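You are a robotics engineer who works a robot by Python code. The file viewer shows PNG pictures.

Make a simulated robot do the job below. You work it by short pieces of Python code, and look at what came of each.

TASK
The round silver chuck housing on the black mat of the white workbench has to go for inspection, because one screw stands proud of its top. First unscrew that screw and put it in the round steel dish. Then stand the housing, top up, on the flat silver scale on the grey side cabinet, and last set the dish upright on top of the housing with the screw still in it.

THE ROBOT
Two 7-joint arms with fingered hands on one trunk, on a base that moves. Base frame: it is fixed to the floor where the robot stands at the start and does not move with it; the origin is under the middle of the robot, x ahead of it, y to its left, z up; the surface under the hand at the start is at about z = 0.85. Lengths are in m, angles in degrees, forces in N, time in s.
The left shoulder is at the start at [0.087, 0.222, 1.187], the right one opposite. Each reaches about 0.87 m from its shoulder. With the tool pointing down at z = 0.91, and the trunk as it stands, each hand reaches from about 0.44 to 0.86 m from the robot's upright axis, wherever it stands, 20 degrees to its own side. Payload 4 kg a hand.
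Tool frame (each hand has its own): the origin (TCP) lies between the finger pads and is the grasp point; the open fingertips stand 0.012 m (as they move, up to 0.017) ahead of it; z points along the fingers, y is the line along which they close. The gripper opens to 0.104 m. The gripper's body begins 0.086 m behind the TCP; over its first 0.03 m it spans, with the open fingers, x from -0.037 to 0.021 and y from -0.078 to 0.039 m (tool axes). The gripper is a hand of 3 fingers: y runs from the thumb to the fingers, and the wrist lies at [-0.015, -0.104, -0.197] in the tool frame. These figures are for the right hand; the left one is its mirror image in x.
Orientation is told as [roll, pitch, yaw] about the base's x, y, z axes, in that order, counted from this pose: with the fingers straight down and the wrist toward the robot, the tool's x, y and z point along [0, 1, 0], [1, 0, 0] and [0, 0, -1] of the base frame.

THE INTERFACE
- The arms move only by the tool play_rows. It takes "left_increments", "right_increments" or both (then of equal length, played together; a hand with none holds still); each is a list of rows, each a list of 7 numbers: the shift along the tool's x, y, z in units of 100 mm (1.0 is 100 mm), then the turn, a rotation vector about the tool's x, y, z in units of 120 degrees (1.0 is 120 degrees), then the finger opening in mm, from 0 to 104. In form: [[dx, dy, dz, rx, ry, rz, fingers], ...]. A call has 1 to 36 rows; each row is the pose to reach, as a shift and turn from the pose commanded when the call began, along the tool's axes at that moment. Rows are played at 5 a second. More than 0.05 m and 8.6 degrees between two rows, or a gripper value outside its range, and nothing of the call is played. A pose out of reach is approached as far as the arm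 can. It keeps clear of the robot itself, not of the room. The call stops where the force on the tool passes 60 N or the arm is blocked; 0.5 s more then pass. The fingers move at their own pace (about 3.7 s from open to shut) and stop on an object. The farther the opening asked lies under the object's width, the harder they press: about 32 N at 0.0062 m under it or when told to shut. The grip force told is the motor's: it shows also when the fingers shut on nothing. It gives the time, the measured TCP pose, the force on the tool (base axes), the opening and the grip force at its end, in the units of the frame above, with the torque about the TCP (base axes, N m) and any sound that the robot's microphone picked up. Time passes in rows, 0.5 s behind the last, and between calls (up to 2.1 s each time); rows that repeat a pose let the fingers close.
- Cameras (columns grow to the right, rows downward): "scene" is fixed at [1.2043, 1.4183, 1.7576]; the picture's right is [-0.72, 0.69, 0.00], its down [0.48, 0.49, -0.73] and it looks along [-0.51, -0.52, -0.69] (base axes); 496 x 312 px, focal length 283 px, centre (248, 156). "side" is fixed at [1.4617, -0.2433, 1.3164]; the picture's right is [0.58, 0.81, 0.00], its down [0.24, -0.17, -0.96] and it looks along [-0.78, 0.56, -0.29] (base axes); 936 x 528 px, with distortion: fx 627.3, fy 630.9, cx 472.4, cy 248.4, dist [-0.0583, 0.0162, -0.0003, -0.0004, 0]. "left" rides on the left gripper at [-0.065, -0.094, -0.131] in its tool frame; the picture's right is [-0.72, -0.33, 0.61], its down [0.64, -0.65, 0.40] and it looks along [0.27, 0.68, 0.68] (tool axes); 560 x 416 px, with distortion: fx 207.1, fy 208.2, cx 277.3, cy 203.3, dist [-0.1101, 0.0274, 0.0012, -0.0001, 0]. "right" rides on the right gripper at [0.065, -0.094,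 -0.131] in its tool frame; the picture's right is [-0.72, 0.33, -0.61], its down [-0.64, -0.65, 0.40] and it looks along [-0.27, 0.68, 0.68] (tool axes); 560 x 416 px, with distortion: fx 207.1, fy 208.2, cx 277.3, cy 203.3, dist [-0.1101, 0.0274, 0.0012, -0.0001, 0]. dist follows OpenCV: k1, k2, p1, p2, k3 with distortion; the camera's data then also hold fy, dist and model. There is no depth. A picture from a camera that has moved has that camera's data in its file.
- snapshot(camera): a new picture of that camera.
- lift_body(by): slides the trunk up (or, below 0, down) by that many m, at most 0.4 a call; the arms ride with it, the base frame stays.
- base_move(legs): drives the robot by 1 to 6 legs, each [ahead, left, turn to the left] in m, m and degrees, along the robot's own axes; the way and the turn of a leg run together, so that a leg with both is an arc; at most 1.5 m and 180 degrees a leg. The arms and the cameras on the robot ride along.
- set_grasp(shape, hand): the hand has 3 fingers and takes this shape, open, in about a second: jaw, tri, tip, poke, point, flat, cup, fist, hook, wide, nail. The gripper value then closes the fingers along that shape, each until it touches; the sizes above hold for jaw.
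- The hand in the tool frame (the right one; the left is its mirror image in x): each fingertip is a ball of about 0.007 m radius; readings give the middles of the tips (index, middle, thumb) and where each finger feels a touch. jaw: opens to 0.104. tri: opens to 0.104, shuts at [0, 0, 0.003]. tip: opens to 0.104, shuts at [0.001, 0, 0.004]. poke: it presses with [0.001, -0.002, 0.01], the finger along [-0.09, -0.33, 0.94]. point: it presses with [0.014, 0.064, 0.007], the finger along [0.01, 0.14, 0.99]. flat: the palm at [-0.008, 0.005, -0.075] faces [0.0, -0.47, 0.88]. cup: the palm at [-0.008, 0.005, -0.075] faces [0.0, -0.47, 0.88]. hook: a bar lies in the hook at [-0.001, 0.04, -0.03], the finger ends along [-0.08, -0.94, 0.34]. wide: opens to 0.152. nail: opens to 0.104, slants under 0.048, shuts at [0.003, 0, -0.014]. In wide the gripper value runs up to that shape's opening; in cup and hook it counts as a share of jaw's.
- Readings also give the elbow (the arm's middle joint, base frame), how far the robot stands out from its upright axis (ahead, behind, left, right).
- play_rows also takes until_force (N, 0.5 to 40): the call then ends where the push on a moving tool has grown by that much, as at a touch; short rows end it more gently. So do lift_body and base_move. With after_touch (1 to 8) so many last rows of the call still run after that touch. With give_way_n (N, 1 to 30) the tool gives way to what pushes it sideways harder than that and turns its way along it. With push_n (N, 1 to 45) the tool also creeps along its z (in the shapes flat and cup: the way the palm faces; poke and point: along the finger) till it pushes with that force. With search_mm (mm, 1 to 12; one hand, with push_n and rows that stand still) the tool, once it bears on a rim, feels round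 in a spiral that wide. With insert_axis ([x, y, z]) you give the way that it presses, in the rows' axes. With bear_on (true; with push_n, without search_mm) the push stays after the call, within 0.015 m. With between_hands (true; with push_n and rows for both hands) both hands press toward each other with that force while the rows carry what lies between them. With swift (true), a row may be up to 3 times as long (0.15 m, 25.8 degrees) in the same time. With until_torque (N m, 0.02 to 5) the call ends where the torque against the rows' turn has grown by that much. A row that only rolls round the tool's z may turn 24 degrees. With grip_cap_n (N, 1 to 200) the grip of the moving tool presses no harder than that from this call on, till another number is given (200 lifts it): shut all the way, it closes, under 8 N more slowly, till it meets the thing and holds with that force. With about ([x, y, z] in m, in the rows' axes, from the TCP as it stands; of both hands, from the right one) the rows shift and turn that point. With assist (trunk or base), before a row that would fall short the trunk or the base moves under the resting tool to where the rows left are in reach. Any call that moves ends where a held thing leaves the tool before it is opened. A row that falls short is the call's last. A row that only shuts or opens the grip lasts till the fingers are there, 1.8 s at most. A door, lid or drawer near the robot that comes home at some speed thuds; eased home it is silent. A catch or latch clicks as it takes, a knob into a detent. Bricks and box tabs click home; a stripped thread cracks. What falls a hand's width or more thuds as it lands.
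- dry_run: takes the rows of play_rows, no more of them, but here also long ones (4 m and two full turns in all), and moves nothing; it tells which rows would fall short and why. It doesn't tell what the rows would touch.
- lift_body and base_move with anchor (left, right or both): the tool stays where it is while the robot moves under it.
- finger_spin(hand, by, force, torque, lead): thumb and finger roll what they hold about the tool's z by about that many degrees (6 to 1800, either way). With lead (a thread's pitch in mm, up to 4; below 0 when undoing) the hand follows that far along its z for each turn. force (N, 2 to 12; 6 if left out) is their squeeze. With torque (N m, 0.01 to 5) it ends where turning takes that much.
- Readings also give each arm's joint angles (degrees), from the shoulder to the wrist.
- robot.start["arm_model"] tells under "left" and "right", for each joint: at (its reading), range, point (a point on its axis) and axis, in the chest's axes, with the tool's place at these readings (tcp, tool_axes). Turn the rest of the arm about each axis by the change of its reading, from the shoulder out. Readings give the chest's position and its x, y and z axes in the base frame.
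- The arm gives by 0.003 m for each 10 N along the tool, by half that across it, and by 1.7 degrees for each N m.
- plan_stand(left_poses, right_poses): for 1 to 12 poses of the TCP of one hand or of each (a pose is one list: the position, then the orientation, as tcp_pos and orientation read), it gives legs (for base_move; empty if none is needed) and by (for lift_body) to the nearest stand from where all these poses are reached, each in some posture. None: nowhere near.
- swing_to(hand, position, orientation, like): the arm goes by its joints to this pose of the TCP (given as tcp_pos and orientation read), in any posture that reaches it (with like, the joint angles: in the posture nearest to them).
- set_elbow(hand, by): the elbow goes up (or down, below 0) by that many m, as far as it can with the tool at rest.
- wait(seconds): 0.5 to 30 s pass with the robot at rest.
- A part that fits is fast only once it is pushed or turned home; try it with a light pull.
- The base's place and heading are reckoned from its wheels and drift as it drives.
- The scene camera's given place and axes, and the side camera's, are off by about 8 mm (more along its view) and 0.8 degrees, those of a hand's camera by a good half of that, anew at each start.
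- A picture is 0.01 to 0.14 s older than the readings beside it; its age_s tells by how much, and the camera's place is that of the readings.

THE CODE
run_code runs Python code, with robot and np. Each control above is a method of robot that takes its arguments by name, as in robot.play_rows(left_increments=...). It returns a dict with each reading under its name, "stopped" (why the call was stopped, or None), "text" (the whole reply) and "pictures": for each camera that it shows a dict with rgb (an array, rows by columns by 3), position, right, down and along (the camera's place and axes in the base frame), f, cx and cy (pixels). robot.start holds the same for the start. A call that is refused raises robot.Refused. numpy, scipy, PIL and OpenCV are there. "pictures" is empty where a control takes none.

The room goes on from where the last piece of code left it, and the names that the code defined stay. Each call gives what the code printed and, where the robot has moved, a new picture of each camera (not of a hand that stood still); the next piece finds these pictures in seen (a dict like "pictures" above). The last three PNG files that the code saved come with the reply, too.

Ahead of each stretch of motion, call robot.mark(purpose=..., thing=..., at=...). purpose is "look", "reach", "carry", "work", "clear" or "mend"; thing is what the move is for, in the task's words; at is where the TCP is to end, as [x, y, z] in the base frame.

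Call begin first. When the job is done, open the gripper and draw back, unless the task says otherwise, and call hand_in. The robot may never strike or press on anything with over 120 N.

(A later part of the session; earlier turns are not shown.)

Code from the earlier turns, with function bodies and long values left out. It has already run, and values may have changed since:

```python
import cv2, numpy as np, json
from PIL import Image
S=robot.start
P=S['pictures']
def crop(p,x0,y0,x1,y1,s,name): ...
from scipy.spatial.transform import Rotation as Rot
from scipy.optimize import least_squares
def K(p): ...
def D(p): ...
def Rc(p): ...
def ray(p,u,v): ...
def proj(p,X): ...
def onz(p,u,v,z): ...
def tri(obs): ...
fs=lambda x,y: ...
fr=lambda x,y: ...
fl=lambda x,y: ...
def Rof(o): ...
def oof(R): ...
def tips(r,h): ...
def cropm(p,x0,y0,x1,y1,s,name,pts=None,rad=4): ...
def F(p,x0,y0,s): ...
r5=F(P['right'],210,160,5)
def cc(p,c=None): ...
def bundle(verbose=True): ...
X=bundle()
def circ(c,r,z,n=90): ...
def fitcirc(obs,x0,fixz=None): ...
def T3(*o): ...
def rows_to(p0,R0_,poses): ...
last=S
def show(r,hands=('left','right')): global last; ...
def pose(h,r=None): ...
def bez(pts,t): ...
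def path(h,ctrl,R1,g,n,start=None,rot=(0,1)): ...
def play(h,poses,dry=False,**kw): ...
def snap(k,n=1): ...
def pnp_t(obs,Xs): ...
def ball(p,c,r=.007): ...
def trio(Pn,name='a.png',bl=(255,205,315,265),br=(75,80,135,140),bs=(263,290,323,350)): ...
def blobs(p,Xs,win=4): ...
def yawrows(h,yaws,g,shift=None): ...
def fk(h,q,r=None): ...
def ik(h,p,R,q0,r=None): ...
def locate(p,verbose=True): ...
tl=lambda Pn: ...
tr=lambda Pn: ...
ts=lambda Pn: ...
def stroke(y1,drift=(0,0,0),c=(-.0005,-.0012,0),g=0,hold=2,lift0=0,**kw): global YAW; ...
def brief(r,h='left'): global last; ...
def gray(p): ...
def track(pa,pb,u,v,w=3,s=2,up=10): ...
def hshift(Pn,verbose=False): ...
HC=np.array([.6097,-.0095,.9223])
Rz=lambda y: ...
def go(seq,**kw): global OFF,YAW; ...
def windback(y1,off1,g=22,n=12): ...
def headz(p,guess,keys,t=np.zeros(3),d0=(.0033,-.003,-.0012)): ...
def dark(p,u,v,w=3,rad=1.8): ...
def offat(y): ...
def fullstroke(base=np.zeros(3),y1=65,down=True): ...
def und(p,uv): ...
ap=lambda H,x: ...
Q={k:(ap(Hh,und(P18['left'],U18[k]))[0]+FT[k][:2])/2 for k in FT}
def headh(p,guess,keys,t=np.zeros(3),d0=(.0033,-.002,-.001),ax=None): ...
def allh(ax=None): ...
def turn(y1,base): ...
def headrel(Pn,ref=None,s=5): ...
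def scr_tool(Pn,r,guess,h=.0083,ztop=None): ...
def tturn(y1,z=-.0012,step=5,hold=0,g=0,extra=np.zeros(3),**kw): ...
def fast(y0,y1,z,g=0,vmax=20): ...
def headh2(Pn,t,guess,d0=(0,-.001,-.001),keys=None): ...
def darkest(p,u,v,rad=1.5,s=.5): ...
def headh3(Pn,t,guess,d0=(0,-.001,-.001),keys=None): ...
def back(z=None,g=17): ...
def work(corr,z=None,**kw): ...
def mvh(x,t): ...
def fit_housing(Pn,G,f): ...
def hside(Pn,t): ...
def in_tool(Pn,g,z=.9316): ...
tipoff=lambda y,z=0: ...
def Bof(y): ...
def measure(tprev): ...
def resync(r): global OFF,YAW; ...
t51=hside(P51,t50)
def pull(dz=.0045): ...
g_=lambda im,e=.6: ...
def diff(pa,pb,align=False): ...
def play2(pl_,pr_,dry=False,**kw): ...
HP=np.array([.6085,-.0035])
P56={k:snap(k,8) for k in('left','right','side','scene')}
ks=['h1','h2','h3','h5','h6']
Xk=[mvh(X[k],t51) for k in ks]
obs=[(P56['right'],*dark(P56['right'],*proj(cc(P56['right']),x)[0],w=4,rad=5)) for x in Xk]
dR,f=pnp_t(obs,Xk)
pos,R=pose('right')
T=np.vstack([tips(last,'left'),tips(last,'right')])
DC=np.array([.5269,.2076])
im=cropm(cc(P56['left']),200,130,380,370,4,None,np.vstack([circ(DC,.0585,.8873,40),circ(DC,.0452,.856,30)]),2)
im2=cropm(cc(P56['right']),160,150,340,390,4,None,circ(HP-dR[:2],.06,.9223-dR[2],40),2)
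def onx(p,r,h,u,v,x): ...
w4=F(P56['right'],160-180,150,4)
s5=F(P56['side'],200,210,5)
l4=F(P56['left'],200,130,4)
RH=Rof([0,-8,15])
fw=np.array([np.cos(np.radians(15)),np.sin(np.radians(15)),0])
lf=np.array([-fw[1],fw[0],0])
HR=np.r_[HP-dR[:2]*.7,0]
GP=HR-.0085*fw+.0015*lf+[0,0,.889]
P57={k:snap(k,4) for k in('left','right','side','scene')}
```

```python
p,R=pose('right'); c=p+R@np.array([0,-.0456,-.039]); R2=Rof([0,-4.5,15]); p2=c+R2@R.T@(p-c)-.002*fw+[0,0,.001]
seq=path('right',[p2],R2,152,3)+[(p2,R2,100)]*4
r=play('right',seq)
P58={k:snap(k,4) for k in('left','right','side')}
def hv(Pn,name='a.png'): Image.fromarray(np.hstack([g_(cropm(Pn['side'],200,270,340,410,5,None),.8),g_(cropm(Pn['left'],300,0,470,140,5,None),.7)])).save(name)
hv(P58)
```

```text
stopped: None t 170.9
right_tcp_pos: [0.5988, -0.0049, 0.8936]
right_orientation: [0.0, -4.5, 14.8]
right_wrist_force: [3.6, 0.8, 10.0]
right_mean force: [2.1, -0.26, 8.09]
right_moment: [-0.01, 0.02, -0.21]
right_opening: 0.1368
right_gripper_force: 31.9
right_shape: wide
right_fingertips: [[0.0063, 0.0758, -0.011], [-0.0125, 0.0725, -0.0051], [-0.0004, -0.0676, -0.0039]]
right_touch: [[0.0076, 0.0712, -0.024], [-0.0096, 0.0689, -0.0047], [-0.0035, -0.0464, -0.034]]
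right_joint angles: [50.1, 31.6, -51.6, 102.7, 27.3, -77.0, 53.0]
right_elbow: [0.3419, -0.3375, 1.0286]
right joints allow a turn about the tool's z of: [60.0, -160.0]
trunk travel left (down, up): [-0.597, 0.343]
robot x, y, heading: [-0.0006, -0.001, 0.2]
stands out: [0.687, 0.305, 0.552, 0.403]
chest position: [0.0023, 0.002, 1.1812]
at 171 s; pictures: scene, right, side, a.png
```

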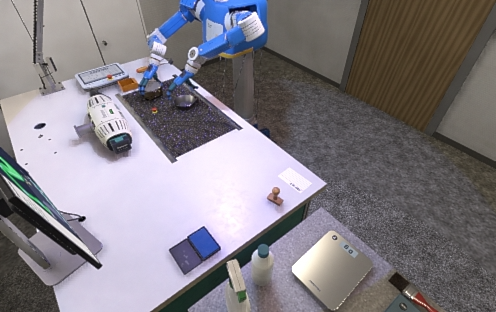

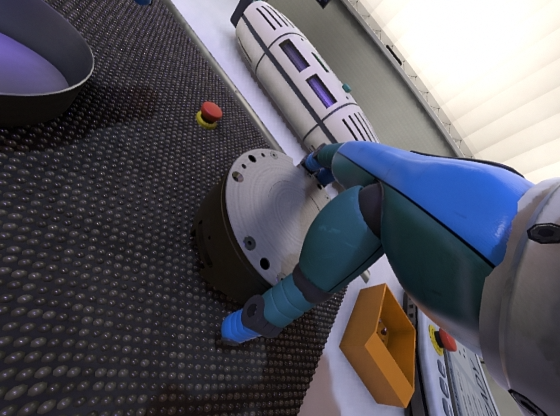

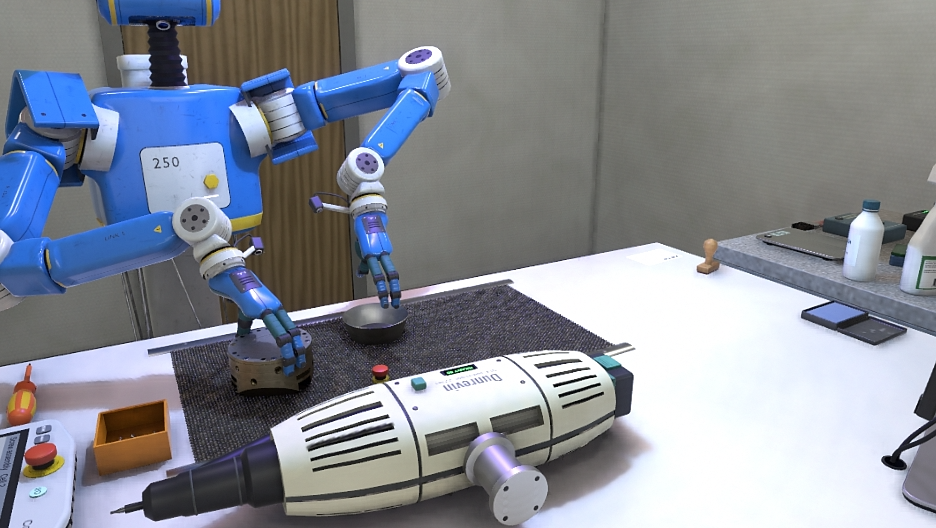

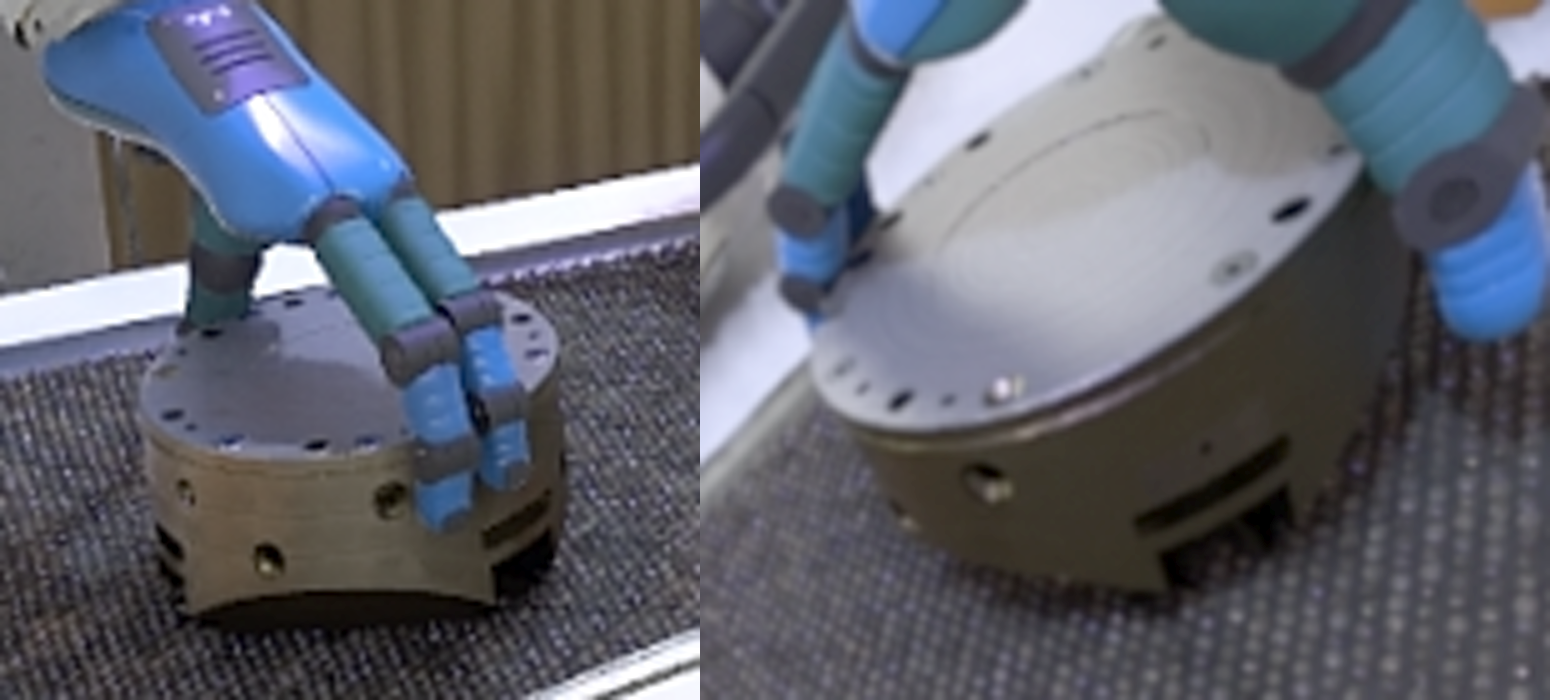

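```python
robot.mark(purpose='carry',thing='chuck housing',at=[.6,-.005,.99])
def hpose(Pn,T0=None,ks=('h1','s1','s2','fA','h5','h6','fE','fF')):
    # housing pose in the right camera's picture, as a change from its place on the mat
    p=Pn['right']; q=cc(p); q['position']=q['position']+dR; c=mvh(HC,t51)
    Xk=np.array([mvh(np.r_[Q[k],.9223],t51) for k in ks]); x=np.zeros(6) if T0 is None else T0
    f=lambda x:Rot.from_rotvec(x[3:]).apply(Xk-c)+c+x[:3]
    for rad in(5,2.5):
        uv=np.array([dark(p,*u,w=4 if k[0]=='h' else 3,rad=rad) for k,u in zip(ks,proj(q,f(x)))])
        o=least_squares(lambda x:(proj(q,f(x))-uv).ravel(),x,loss='soft_l1',f_scale=.4,x_scale=.01); x=o.x
    print('top centre',c+x[:3],'tilt',np.degrees(x[3:]).round(1),'res',np.abs(o.fun).max().round(1)); return x
x58=hpose(P58)
p,R=pose('right')
r=play('right',[(p+[0,0,z],R,100) for z in(.003,.008,.014,.019,.021,.021,.021)])
P59={k:snap(k,4) for k in('left','right','side')}; hv(P59)
```

```text
top centre [ 0.6084 -0.0021  0.9225] tilt [0.5 0.3 0.3] res 2.4
stopped: None t 172.3
right_tcp_pos: [0.5995, -0.0067, 0.9069]
right_orientation: [0.0, -4.2, 14.9]
right_wrist_force: [5.4, -0.1, -1.7]
right_mean force: [6.49, 0.35, -1.36]
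right_moment: [-0.01, 0.15, -0.01]
right_opening: 0.1214
right_gripper_force: 32.2
right_shape: wide
right_fingertips: [[0.0061, 0.0649, -0.0033], [-0.0124, 0.0629, 0.0007], [-0.0001, -0.0632, -0.002]]
right_touch: [[0.0044, 0.0605, -0.0095], [-0.01, 0.059, 0.0015], [0.0, -0.0578, -0.0128]]
right_joint angles: [51.6, 32.5, -51.3, 103.8, 29.3, -78.4, 53.1]
right_elbow: [0.3455, -0.3347, 1.0366]
right joints allow a turn about the tool's z of: [60.0, -190.0]
trunk travel left (down, up): [-0.597, 0.343]
robot x, y, heading: [-0.0006, -0.001, 0.2]
stands out: [0.679, 0.304, 0.552, 0.405]
chest position: [0.0051, 0.0012, 1.1809]
at 172 s; pictures: scene, right, side, a.png
```

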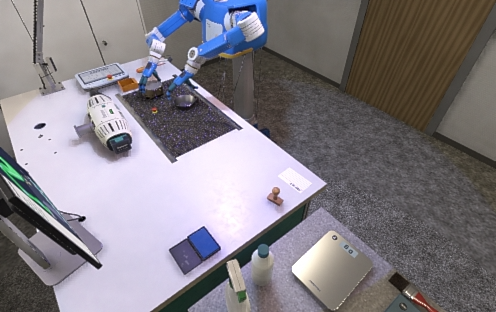

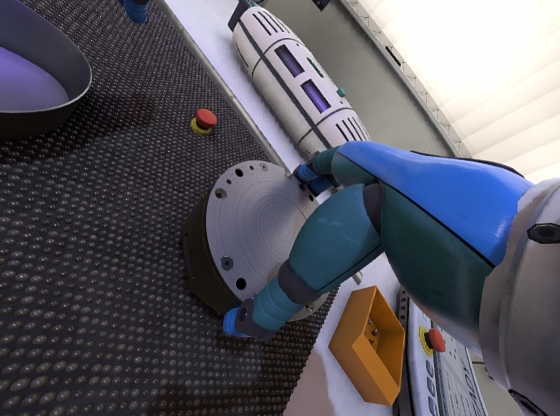

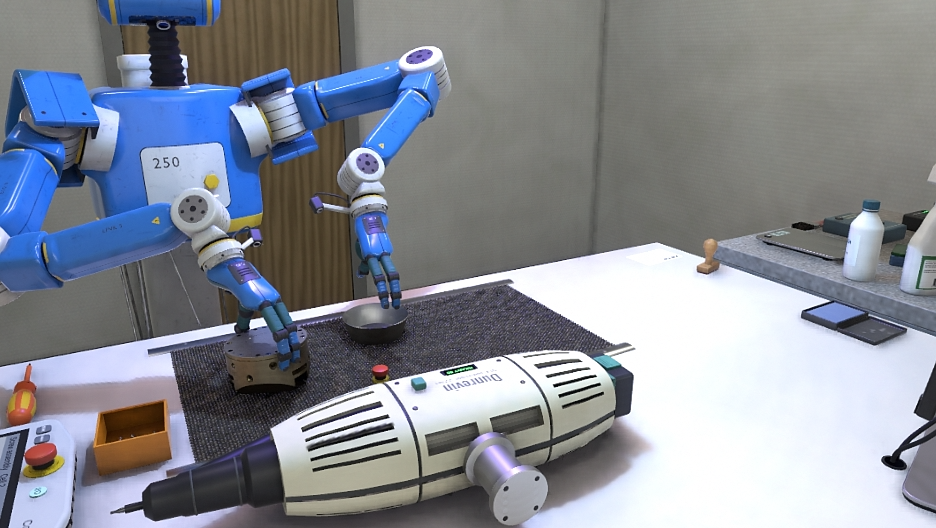

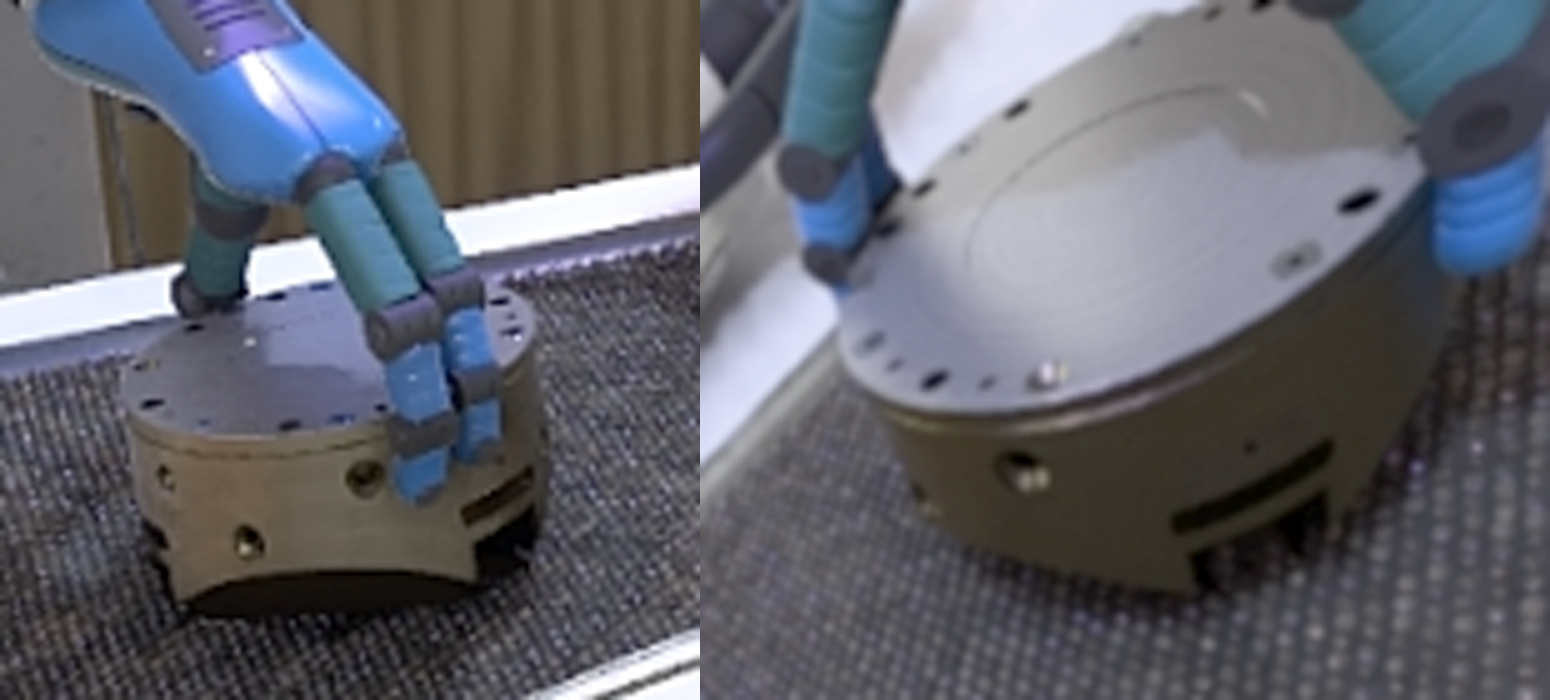

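```python
p,R=pose('right')
r=play('right',[(p+[.002*min(1,z/.008),0,z],R,100) for z in(.003,.008,.013,.017,.018,.018,.018)])
P60={k:snap(k,4) for k in('left','right','side')}; hv(P60)
```

```text
stopped: None t 174.6
right_tcp_pos: [0.5982, -0.0075, 0.9282]
right_orientation: [-0.1, -4.2, 15.0]
right_wrist_force: [0.2, 0.0, -12.4]
right_mean force: [-0.01, -0.14, -13.61]
right_moment: [-0.02, 0.06, 0.06]
right_opening: 0.1185
right_gripper_force: 31.2
right_shape: wide
right_fingertips: [[0.0067, 0.0653, -0.0032], [-0.0112, 0.0624, 0.0027], [0.0014, -0.0632, -0.0007]]
right_touch: [[0.0074, 0.0605, -0.0127], [-0.0102, 0.0603, 0.0022], [0.0009, -0.0575, -0.0143]]
right_joint angles: [53.1, 33.0, -49.8, 105.4, 31.1, -81.0, 52.8]
right_elbow: [0.3474, -0.3356, 1.0454]
right joints allow a turn about the tool's z of: [130.0, -190.0]
trunk travel left (down, up): [-0.597, 0.343]
robot x, y, heading: [-0.0006, -0.001, 0.2]
stands out: [0.677, 0.304, 0.552, 0.406]
chest position: [0.0053, 0.0006, 1.1832]
at 175 s; pictures: scene, right, side, a.png
```

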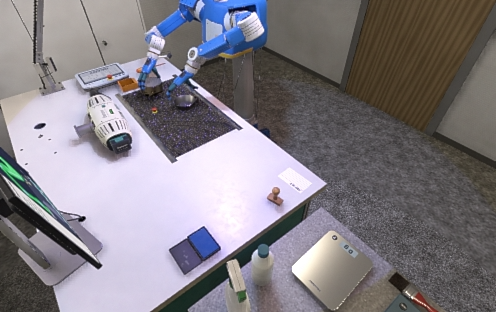

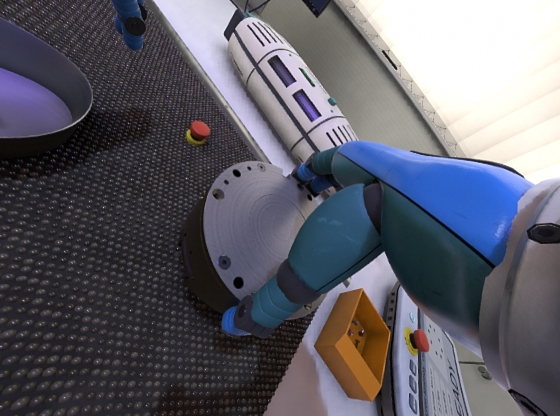

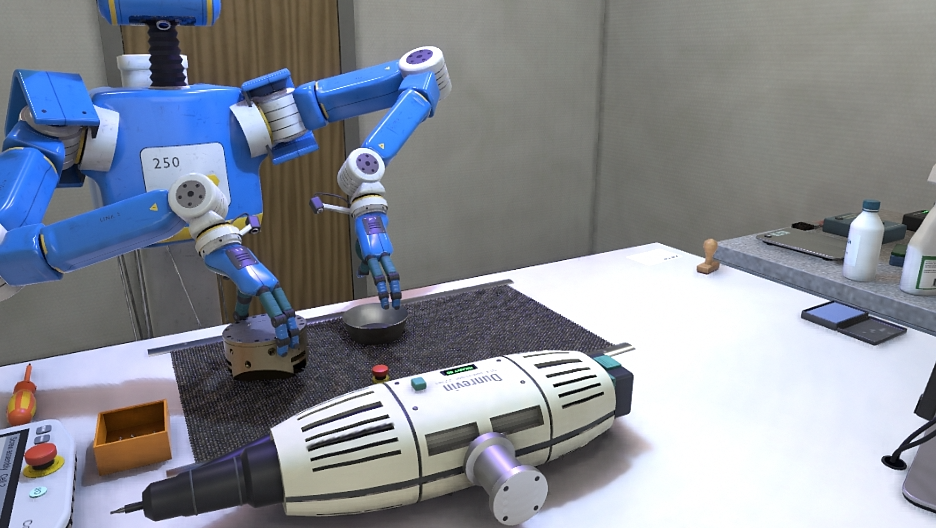

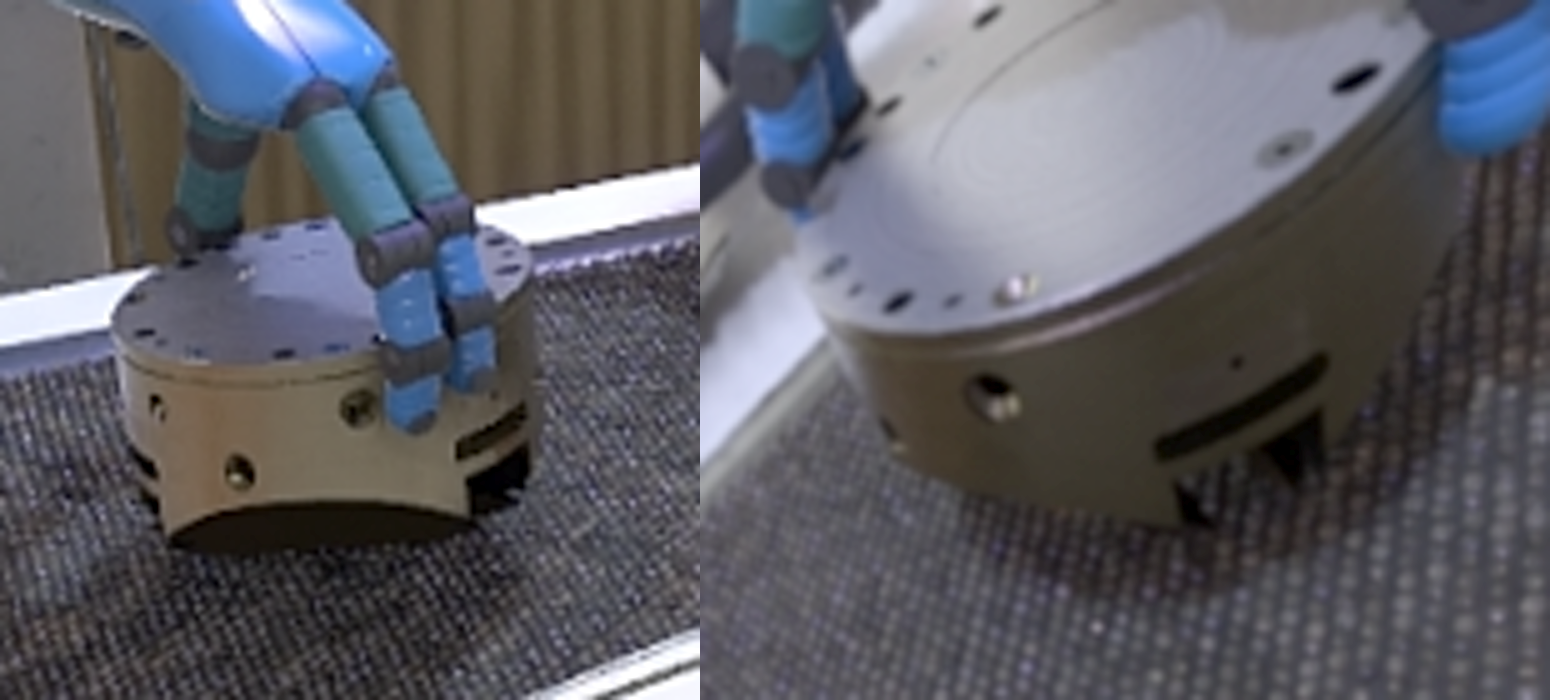

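```python
robot.mark(purpose='reach',thing='steel dish',at=[.523,.2085,.874])
RD=Rof([0,-4,-9.6]); GD=np.array([.5232,.2087,.874])
r=play('left',path('left',[GD+[0,0,.02],GD],RD,140,6)+[(GD,RD,90)]*5,grip_cap_n=10)
print(r['right_wrist_force'],r['right_touch'],r['right_opening'],r['right_gripper_force'])
P61={k:snap(k,4) for k in('left','right','side')}
def dv(Pn,name='a.png'): Image.fromarray(np.hstack([g_(cropm(Pn['side'],315,250,435,370,6,None),.8),g_(cropm(Pn['right'],0,0,180,180,4,None),.7)])).save(name)
dv(P61)
def slip(Pa,Pb): print('housing in hand, px',[track(Pa['right'],Pb['right'],u,v,5,4)[0].tolist() for u,v in((237,173),(218,194),(224,262),(239,283))])
slip(P60,P61)
```

```text
stopped: None t 178.1
left_tcp_pos: [0.5246, 0.2088, 0.8772]
left_orientation: [0.1, -4.5, -10.0]
left_wrist_force: [0.3, 0.2, 4.6]
left_mean force: [0.74, 0.23, 3.34]
left_moment: [-0.08, -0.17, 0.01]
left_opening: 0.1112
left_gripper_force: 10.1
left_shape: wide
left_fingertips: [[-0.0065, 0.062, 0.0009], [0.011, 0.055, 0.0046], [0.0003, -0.0653, -0.0021]]
left_touch: [[-0.0066, 0.054, -0.008], -, [-0.0001, -0.059, -0.0178]]
left_joint angles: [84.2, 76.1, -109.4, 126.3, 26.2, -44.8, 93.0]
left_elbow: [0.2783, 0.4769, 1.2489]
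left joints allow a turn about the tool's z of: [360.0, -110.0]
trunk travel left (down, up): [-0.597, 0.343]
robot x, y, heading: [-0.0006, -0.001, 0.2]
stands out: [0.678, 0.304, 0.556, 0.406]
chest position: [0.0049, 0.0006, 1.183]
[0.1, 0.4, -13.3] [[0.0058, 0.0615, -0.0128], [-0.0097, 0.0612, 0.0019], [0.0009, -0.0573, -0.0138]] 0.1184 32.4
housing in hand, px [[1.7000000000000002, -1.1], [1.7000000000000002, -1.4], [1.0999999999999996, -0.8999999999999999], [0.7999999999999998, -1.0]]
at 178 s; pictures: scene, left, side, a.png
```

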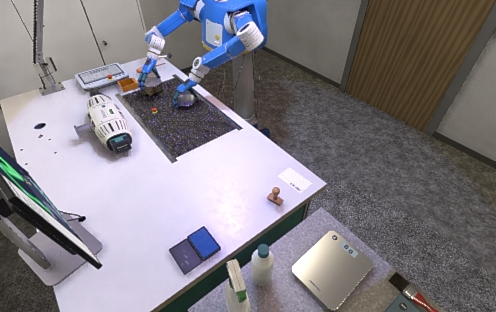

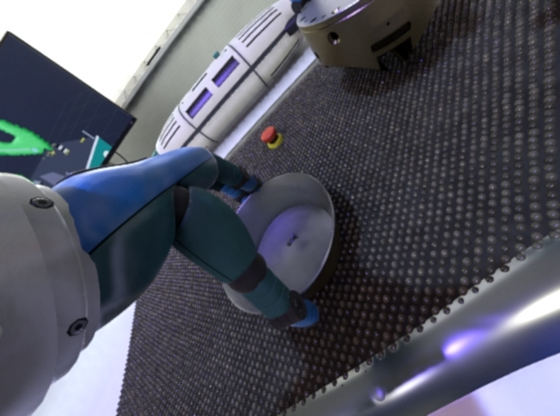

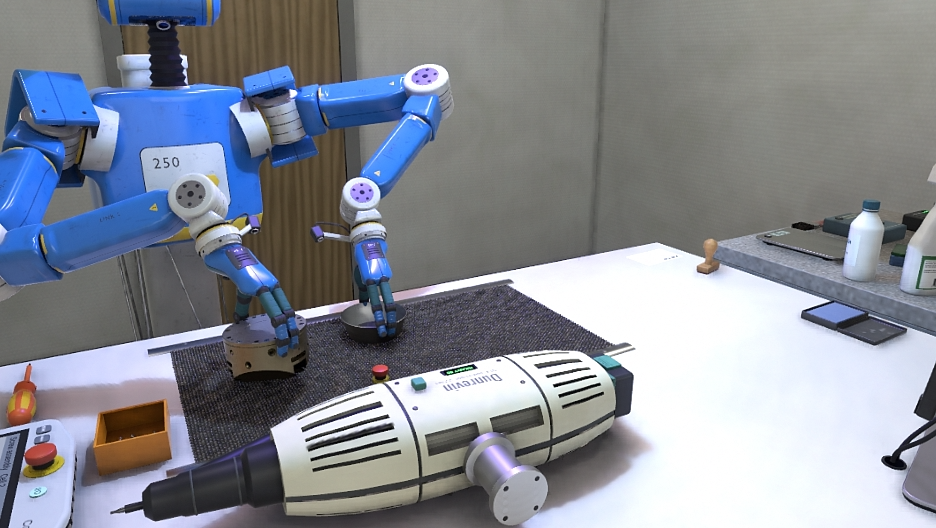

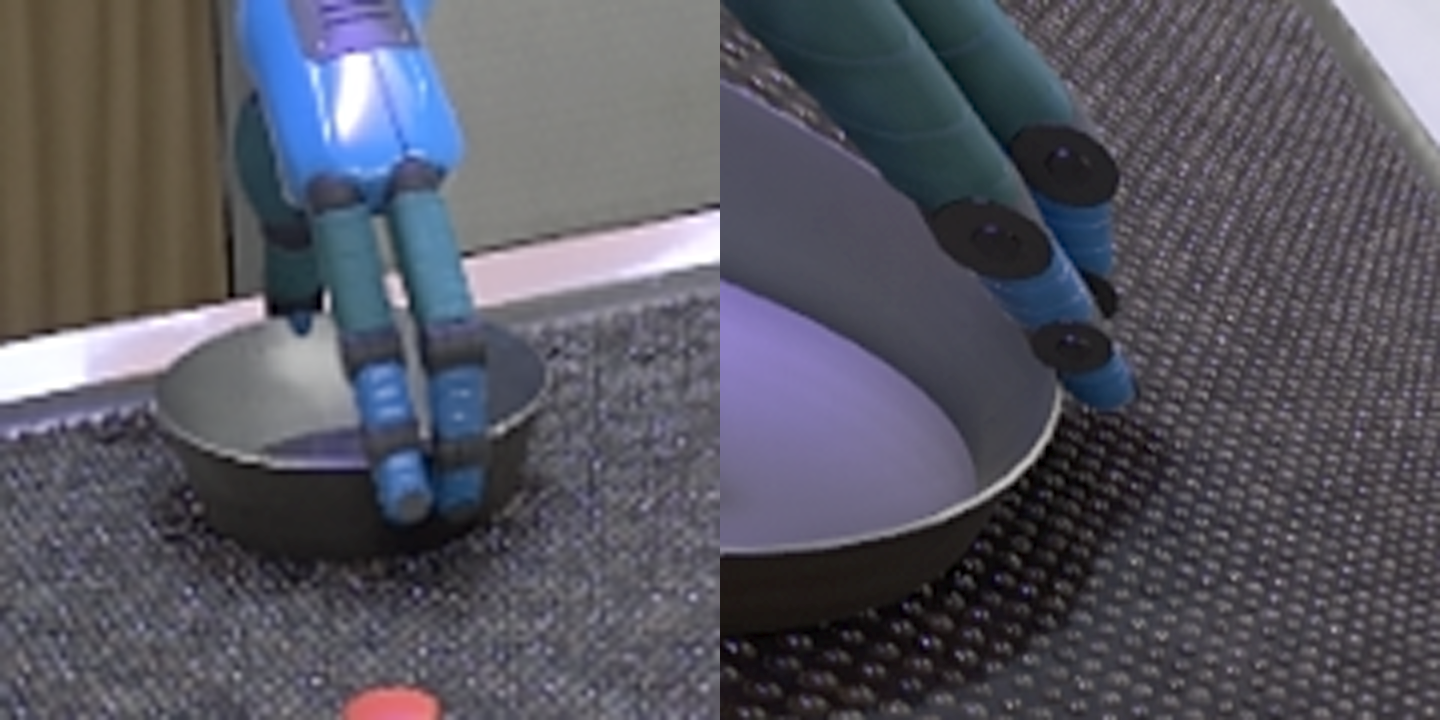

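```python
robot.mark(purpose='carry',thing='steel dish',at=[.53,.21,1.02])
p,R=pose('left')
r=play('left',[(p+[0,0,z],R,90) for z in(.003,.008,.014,.02,.023,.023,.023)])
print(r['right_mean force'],r['right_touch'],r['right_opening'],r['right_gripper_force'])
P62={k:snap(k,4) for k in('left','right','side')}; dv(P62); slip(P61,P62)
```

```text
stopped: None t 180.4
left_tcp_pos: [0.5238, 0.2085, 0.8974]
left_orientation: [0.0, -4.1, -10.0]
left_wrist_force: [0.2, 0.4, -0.9]
left_mean force: [0.02, 0.11, -0.57]
left_moment: [-0.02, 0.01, 0.0]
left_opening: 0.1095
left_gripper_force: 10.0
left_shape: wide
left_fingertips: [[-0.0059, 0.0573, 0.0031], [0.011, 0.0558, 0.0034], [0.0007, -0.0659, -0.0031]]
left_touch: [[-0.0062, 0.0518, 0.005], [0.0095, 0.0526, 0.0013], [0.0003, -0.0586, -0.0194]]
left_joint angles: [87.4, 78.1, -109.2, 128.2, 31.2, -45.2, 89.8]
left_elbow: [0.2707, 0.4773, 1.2633]
left joints allow a turn about the tool's z of: [360.0, -110.0]
trunk travel left (down, up): [-0.597, 0.343]
robot x, y, heading: [-0.0006, -0.001, 0.2]
stands out: [0.678, 0.304, 0.558, 0.406]
chest position: [0.0056, 0.0007, 1.183]
[-0.01, -0.26, -13.31] [[0.0062, 0.061, -0.0127], [-0.0101, 0.0599, 0.0019], [0.0004, -0.0571, -0.0161]] 0.1186 32.1
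housing in hand, px [[-0.20000000000000018, 0.7999999999999998], [0.0, 1.0999999999999996], [0.5999999999999996, 1.2000000000000002], [0.7000000000000002, 1.2000000000000002]]
at 180 s; pictures: scene, left, side, a.png
```

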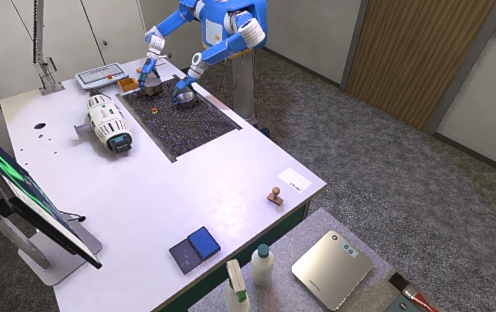

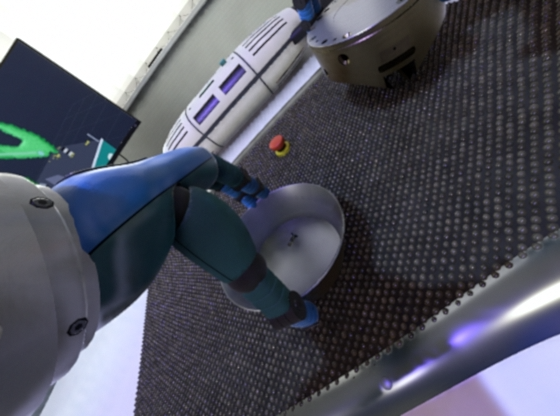

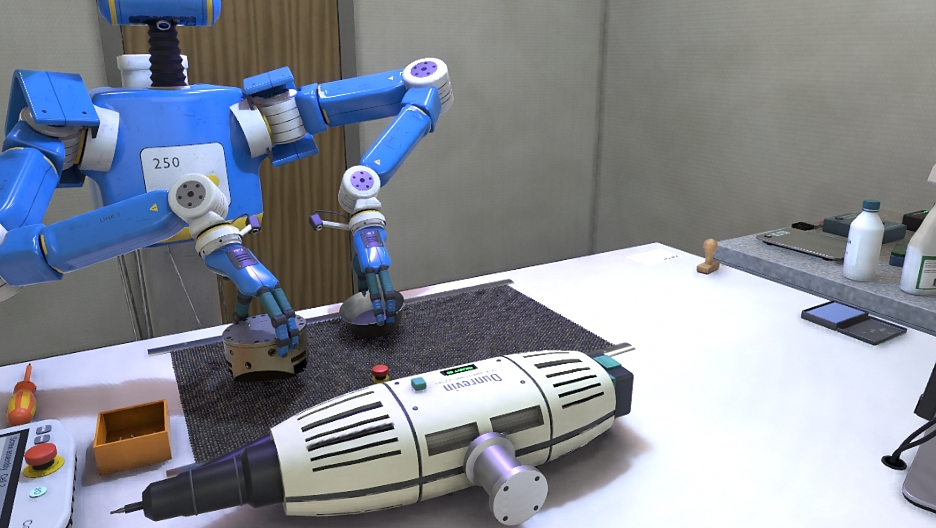

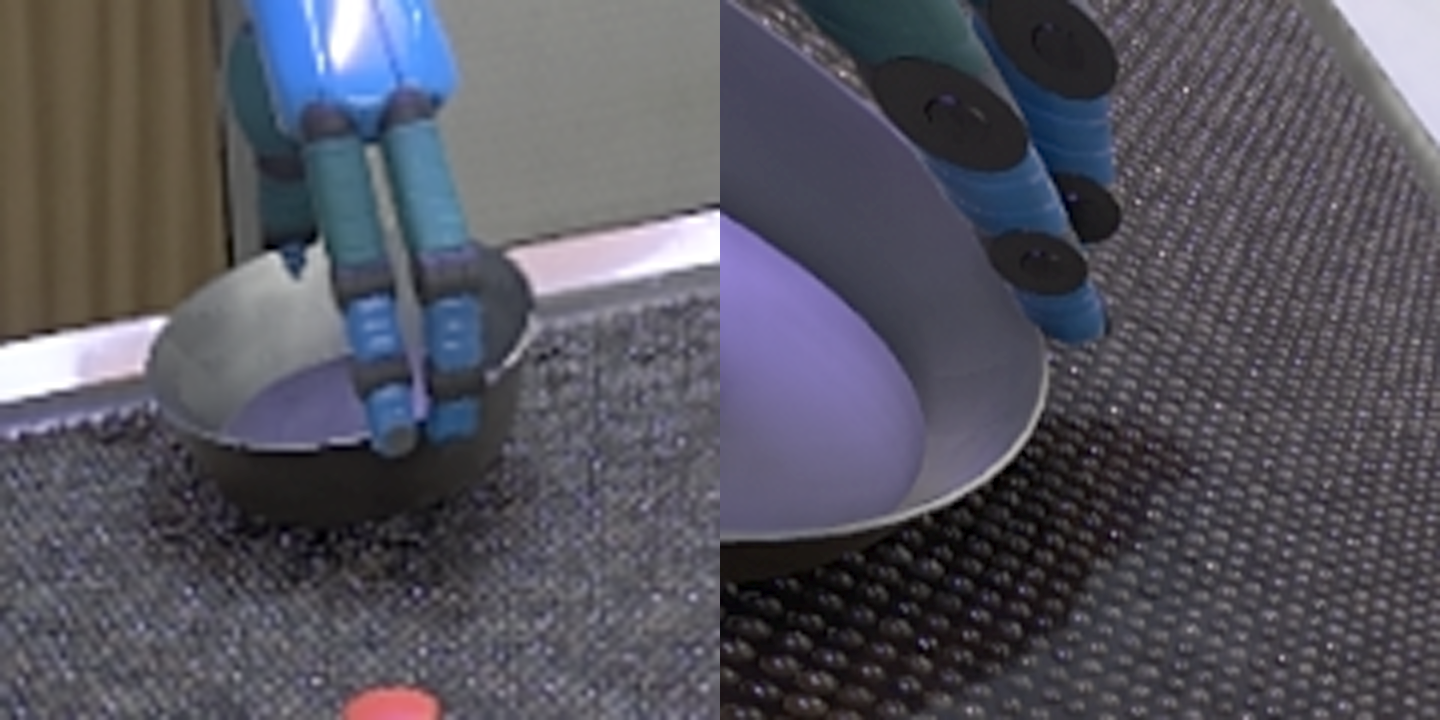

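```python
robot.mark(purpose='mend',thing='steel dish',at=[.482,.239,.879])
p,R=pose('left')
r=play('left',[(p+[0,0,-z],R,90) for z in(.005,.011,.016,.0185)]+[(p+[0,0,-.0185],R,128)]*2+[(p+[0,0,z],R,128) for z in(-.012,0,.012)])
print(r['right_wrist_force'],r['right_touch'],r['right_opening'],r['right_gripper_force'])
P63={k:snap(k,4) for k in('left','right','side')}; dv(P63); slip(P62,P63)
cropm(cc(P63['left']),200,150,380,340,5,'b.png',np.vstack([circ([.5255,.2078],.0573,.8883,40),circ([.5255,.2078],.0434,.855,30)]),3)
```

```text
stopped: None t 183.2
left_tcp_pos: [0.522, 0.2087, 0.9118]
left_orientation: [0.0, -4.2, -10.0]
left_wrist_force: [0.1, -0.2, 0.4]
left_moment: [0.0, -0.01, -0.03]
left_opening: 0.1294
left_gripper_force: 0.1
left_shape: wide
left_fingertips: [[-0.0064, 0.0712, -0.0046], [0.0112, 0.0705, -0.0031], [0.0001, -0.0722, -0.0057]]
left_joint angles: [90.2, 79.3, -110.1, 129.1, 33.8, -45.1, 88.6]
left_elbow: [0.2666, 0.4771, 1.2728]
left joints allow a turn about the tool's z of: [40.0, -110.0]
trunk travel left (down, up): [-0.597, 0.343]
robot x, y, heading: [-0.0006, -0.001, 0.2]
stands out: [0.678, 0.304, 0.559, 0.405]
chest position: [0.0067, 0.0006, 1.1804]
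[0.6, -0.6, -13.6] [[0.0055, 0.0616, -0.0126], [-0.0101, 0.0592, 0.0021], [0.0, -0.0566, -0.014]] 0.1187 32.2
housing in hand, px [[0.0, 0.0], [-0.10000000000000009, -0.10000000000000009], [-0.10000000000000009, -0.20000000000000018], [-0.10000000000000009, -0.2999999999999998]]
at 183 s; pictures: scene, left, side, a.png, b.png
```

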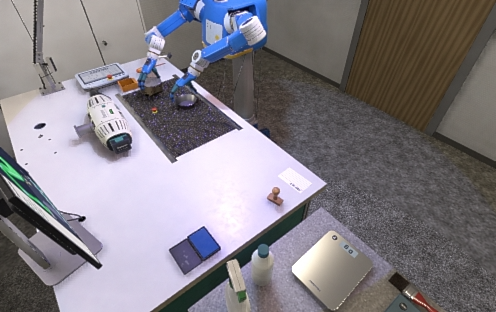

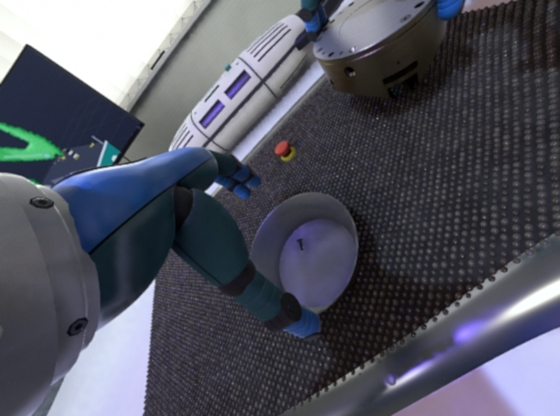

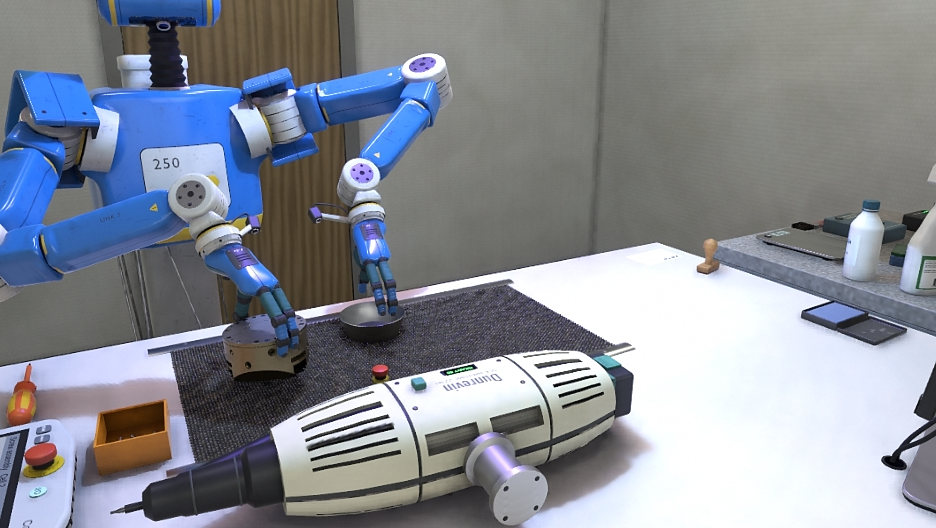

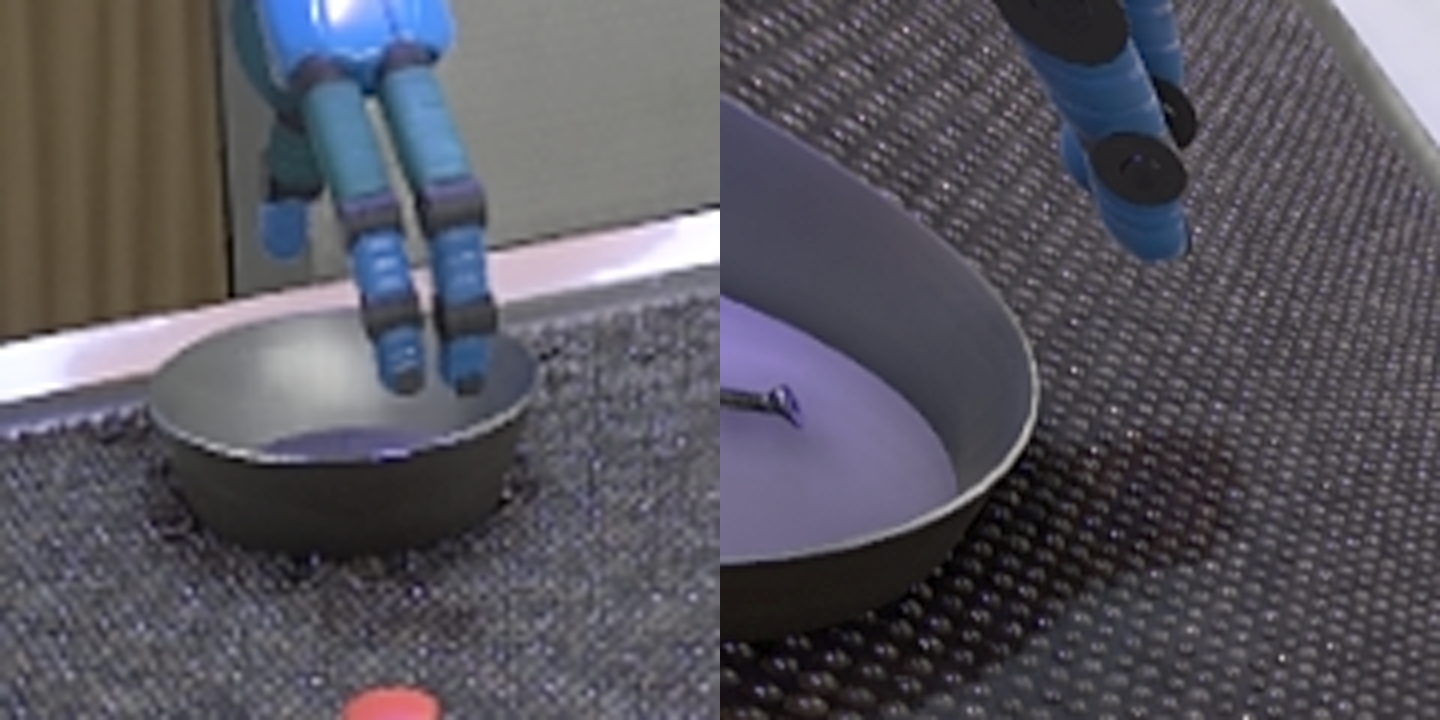

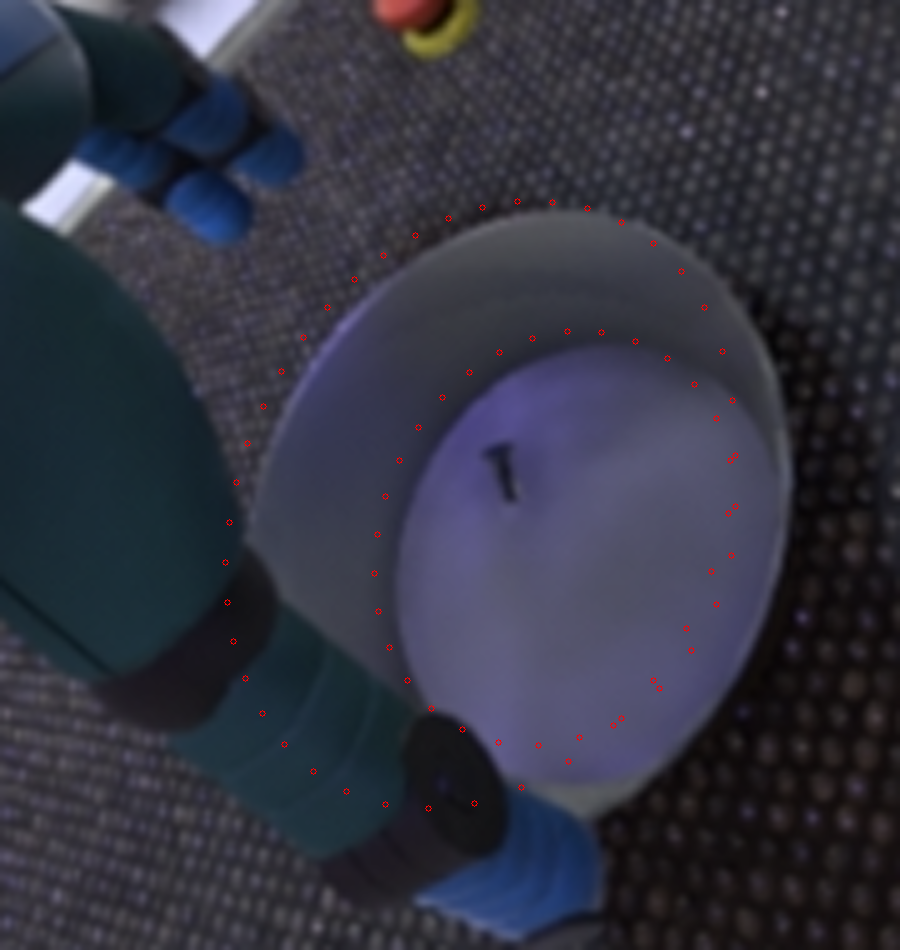

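```python
l5_=F(P63['left'],200,150,5)
fc,res=fitcirc([l5_(255,510),l5_(340,325),l5_(570,210),l5_(730,285),l5_(792,470),l5_(745,670),l5_(610,812)],[.52,.2,.058,.88],.8883); print(fc,res)
DC2=np.r_[fc[:2]+[-.0008,.0016],0]
YD=-35; RD=Rof([0,-19,YD]); fd=np.array([np.cos(np.radians(YD)),np.sin(np.radians(YD)),0]); ld=np.array([-fd[1],fd[0],0])
wallpt=DC2-.0520*fd+[0,0,.8755]
GD=wallpt-RD@np.array([.0015,0,.003]); print(GD)
seq=path('left',[GD-RD[:,2]*.04+[0,0,.004],GD-RD[:,2]*.03],RD,28,14)
seq+=[(GD-RD[:,2]*d,RD,28) for d in(.02,.011,.004,0)]
play('left',seq,dry=True)
r=play('left',seq)
P64={k:snap(k,4) for k in('left','right','side')}; dv(P64); slip(P63,P64)
```

```text
[0.5163 0.205  0.058  0.88  ] [-0.6  0.8 -0.3 -0.1 -0.2  0.4  0. ]
[0.4712 0.2357 0.8783]
every row is in reach
left fingertips at the last pose, as now bent (base frame): [[0.522, 0.193, 0.904], [0.533, 0.206, 0.903], [0.415, 0.275, 0.858]]
stopped: None t 187.2
left_tcp_pos: [0.4718, 0.2366, 0.8761]
left_orientation: [0.1, -18.7, -35.1]
left_wrist_force: [-0.1, 0.3, 0.1]
left_moment: [-0.01, 0.01, 0.0]
left_opening: 0.0269
left_gripper_force: 0.0
left_shape: wide
left_fingertips: [[-0.0064, 0.0208, 0.0043], [0.0107, 0.0211, 0.0043], [0.0004, -0.0219, 0.003]]
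left_joint angles: [61.2, 93.9, -98.2, 130.3, -22.4, -16.6, 104.2]
left_elbow: [0.1746, 0.5263, 1.2307]
left joints allow a turn about the tool's z of: [290.0, -140.0]
trunk travel left (down, up): [-0.597, 0.343]
robot x, y, heading: [-0.0006, -0.001, 0.2]
stands out: [0.678, 0.305, 0.607, 0.405]
chest position: [0.0056, 0.0015, 1.1828]
housing in hand, px [[0.5999999999999996, -0.3999999999999999], [0.7000000000000002, -0.6000000000000001], [0.40000000000000036, -0.6000000000000001], [0.09999999999999964, -0.5]]
at 187 s; pictures: scene, left, side, a.png
```

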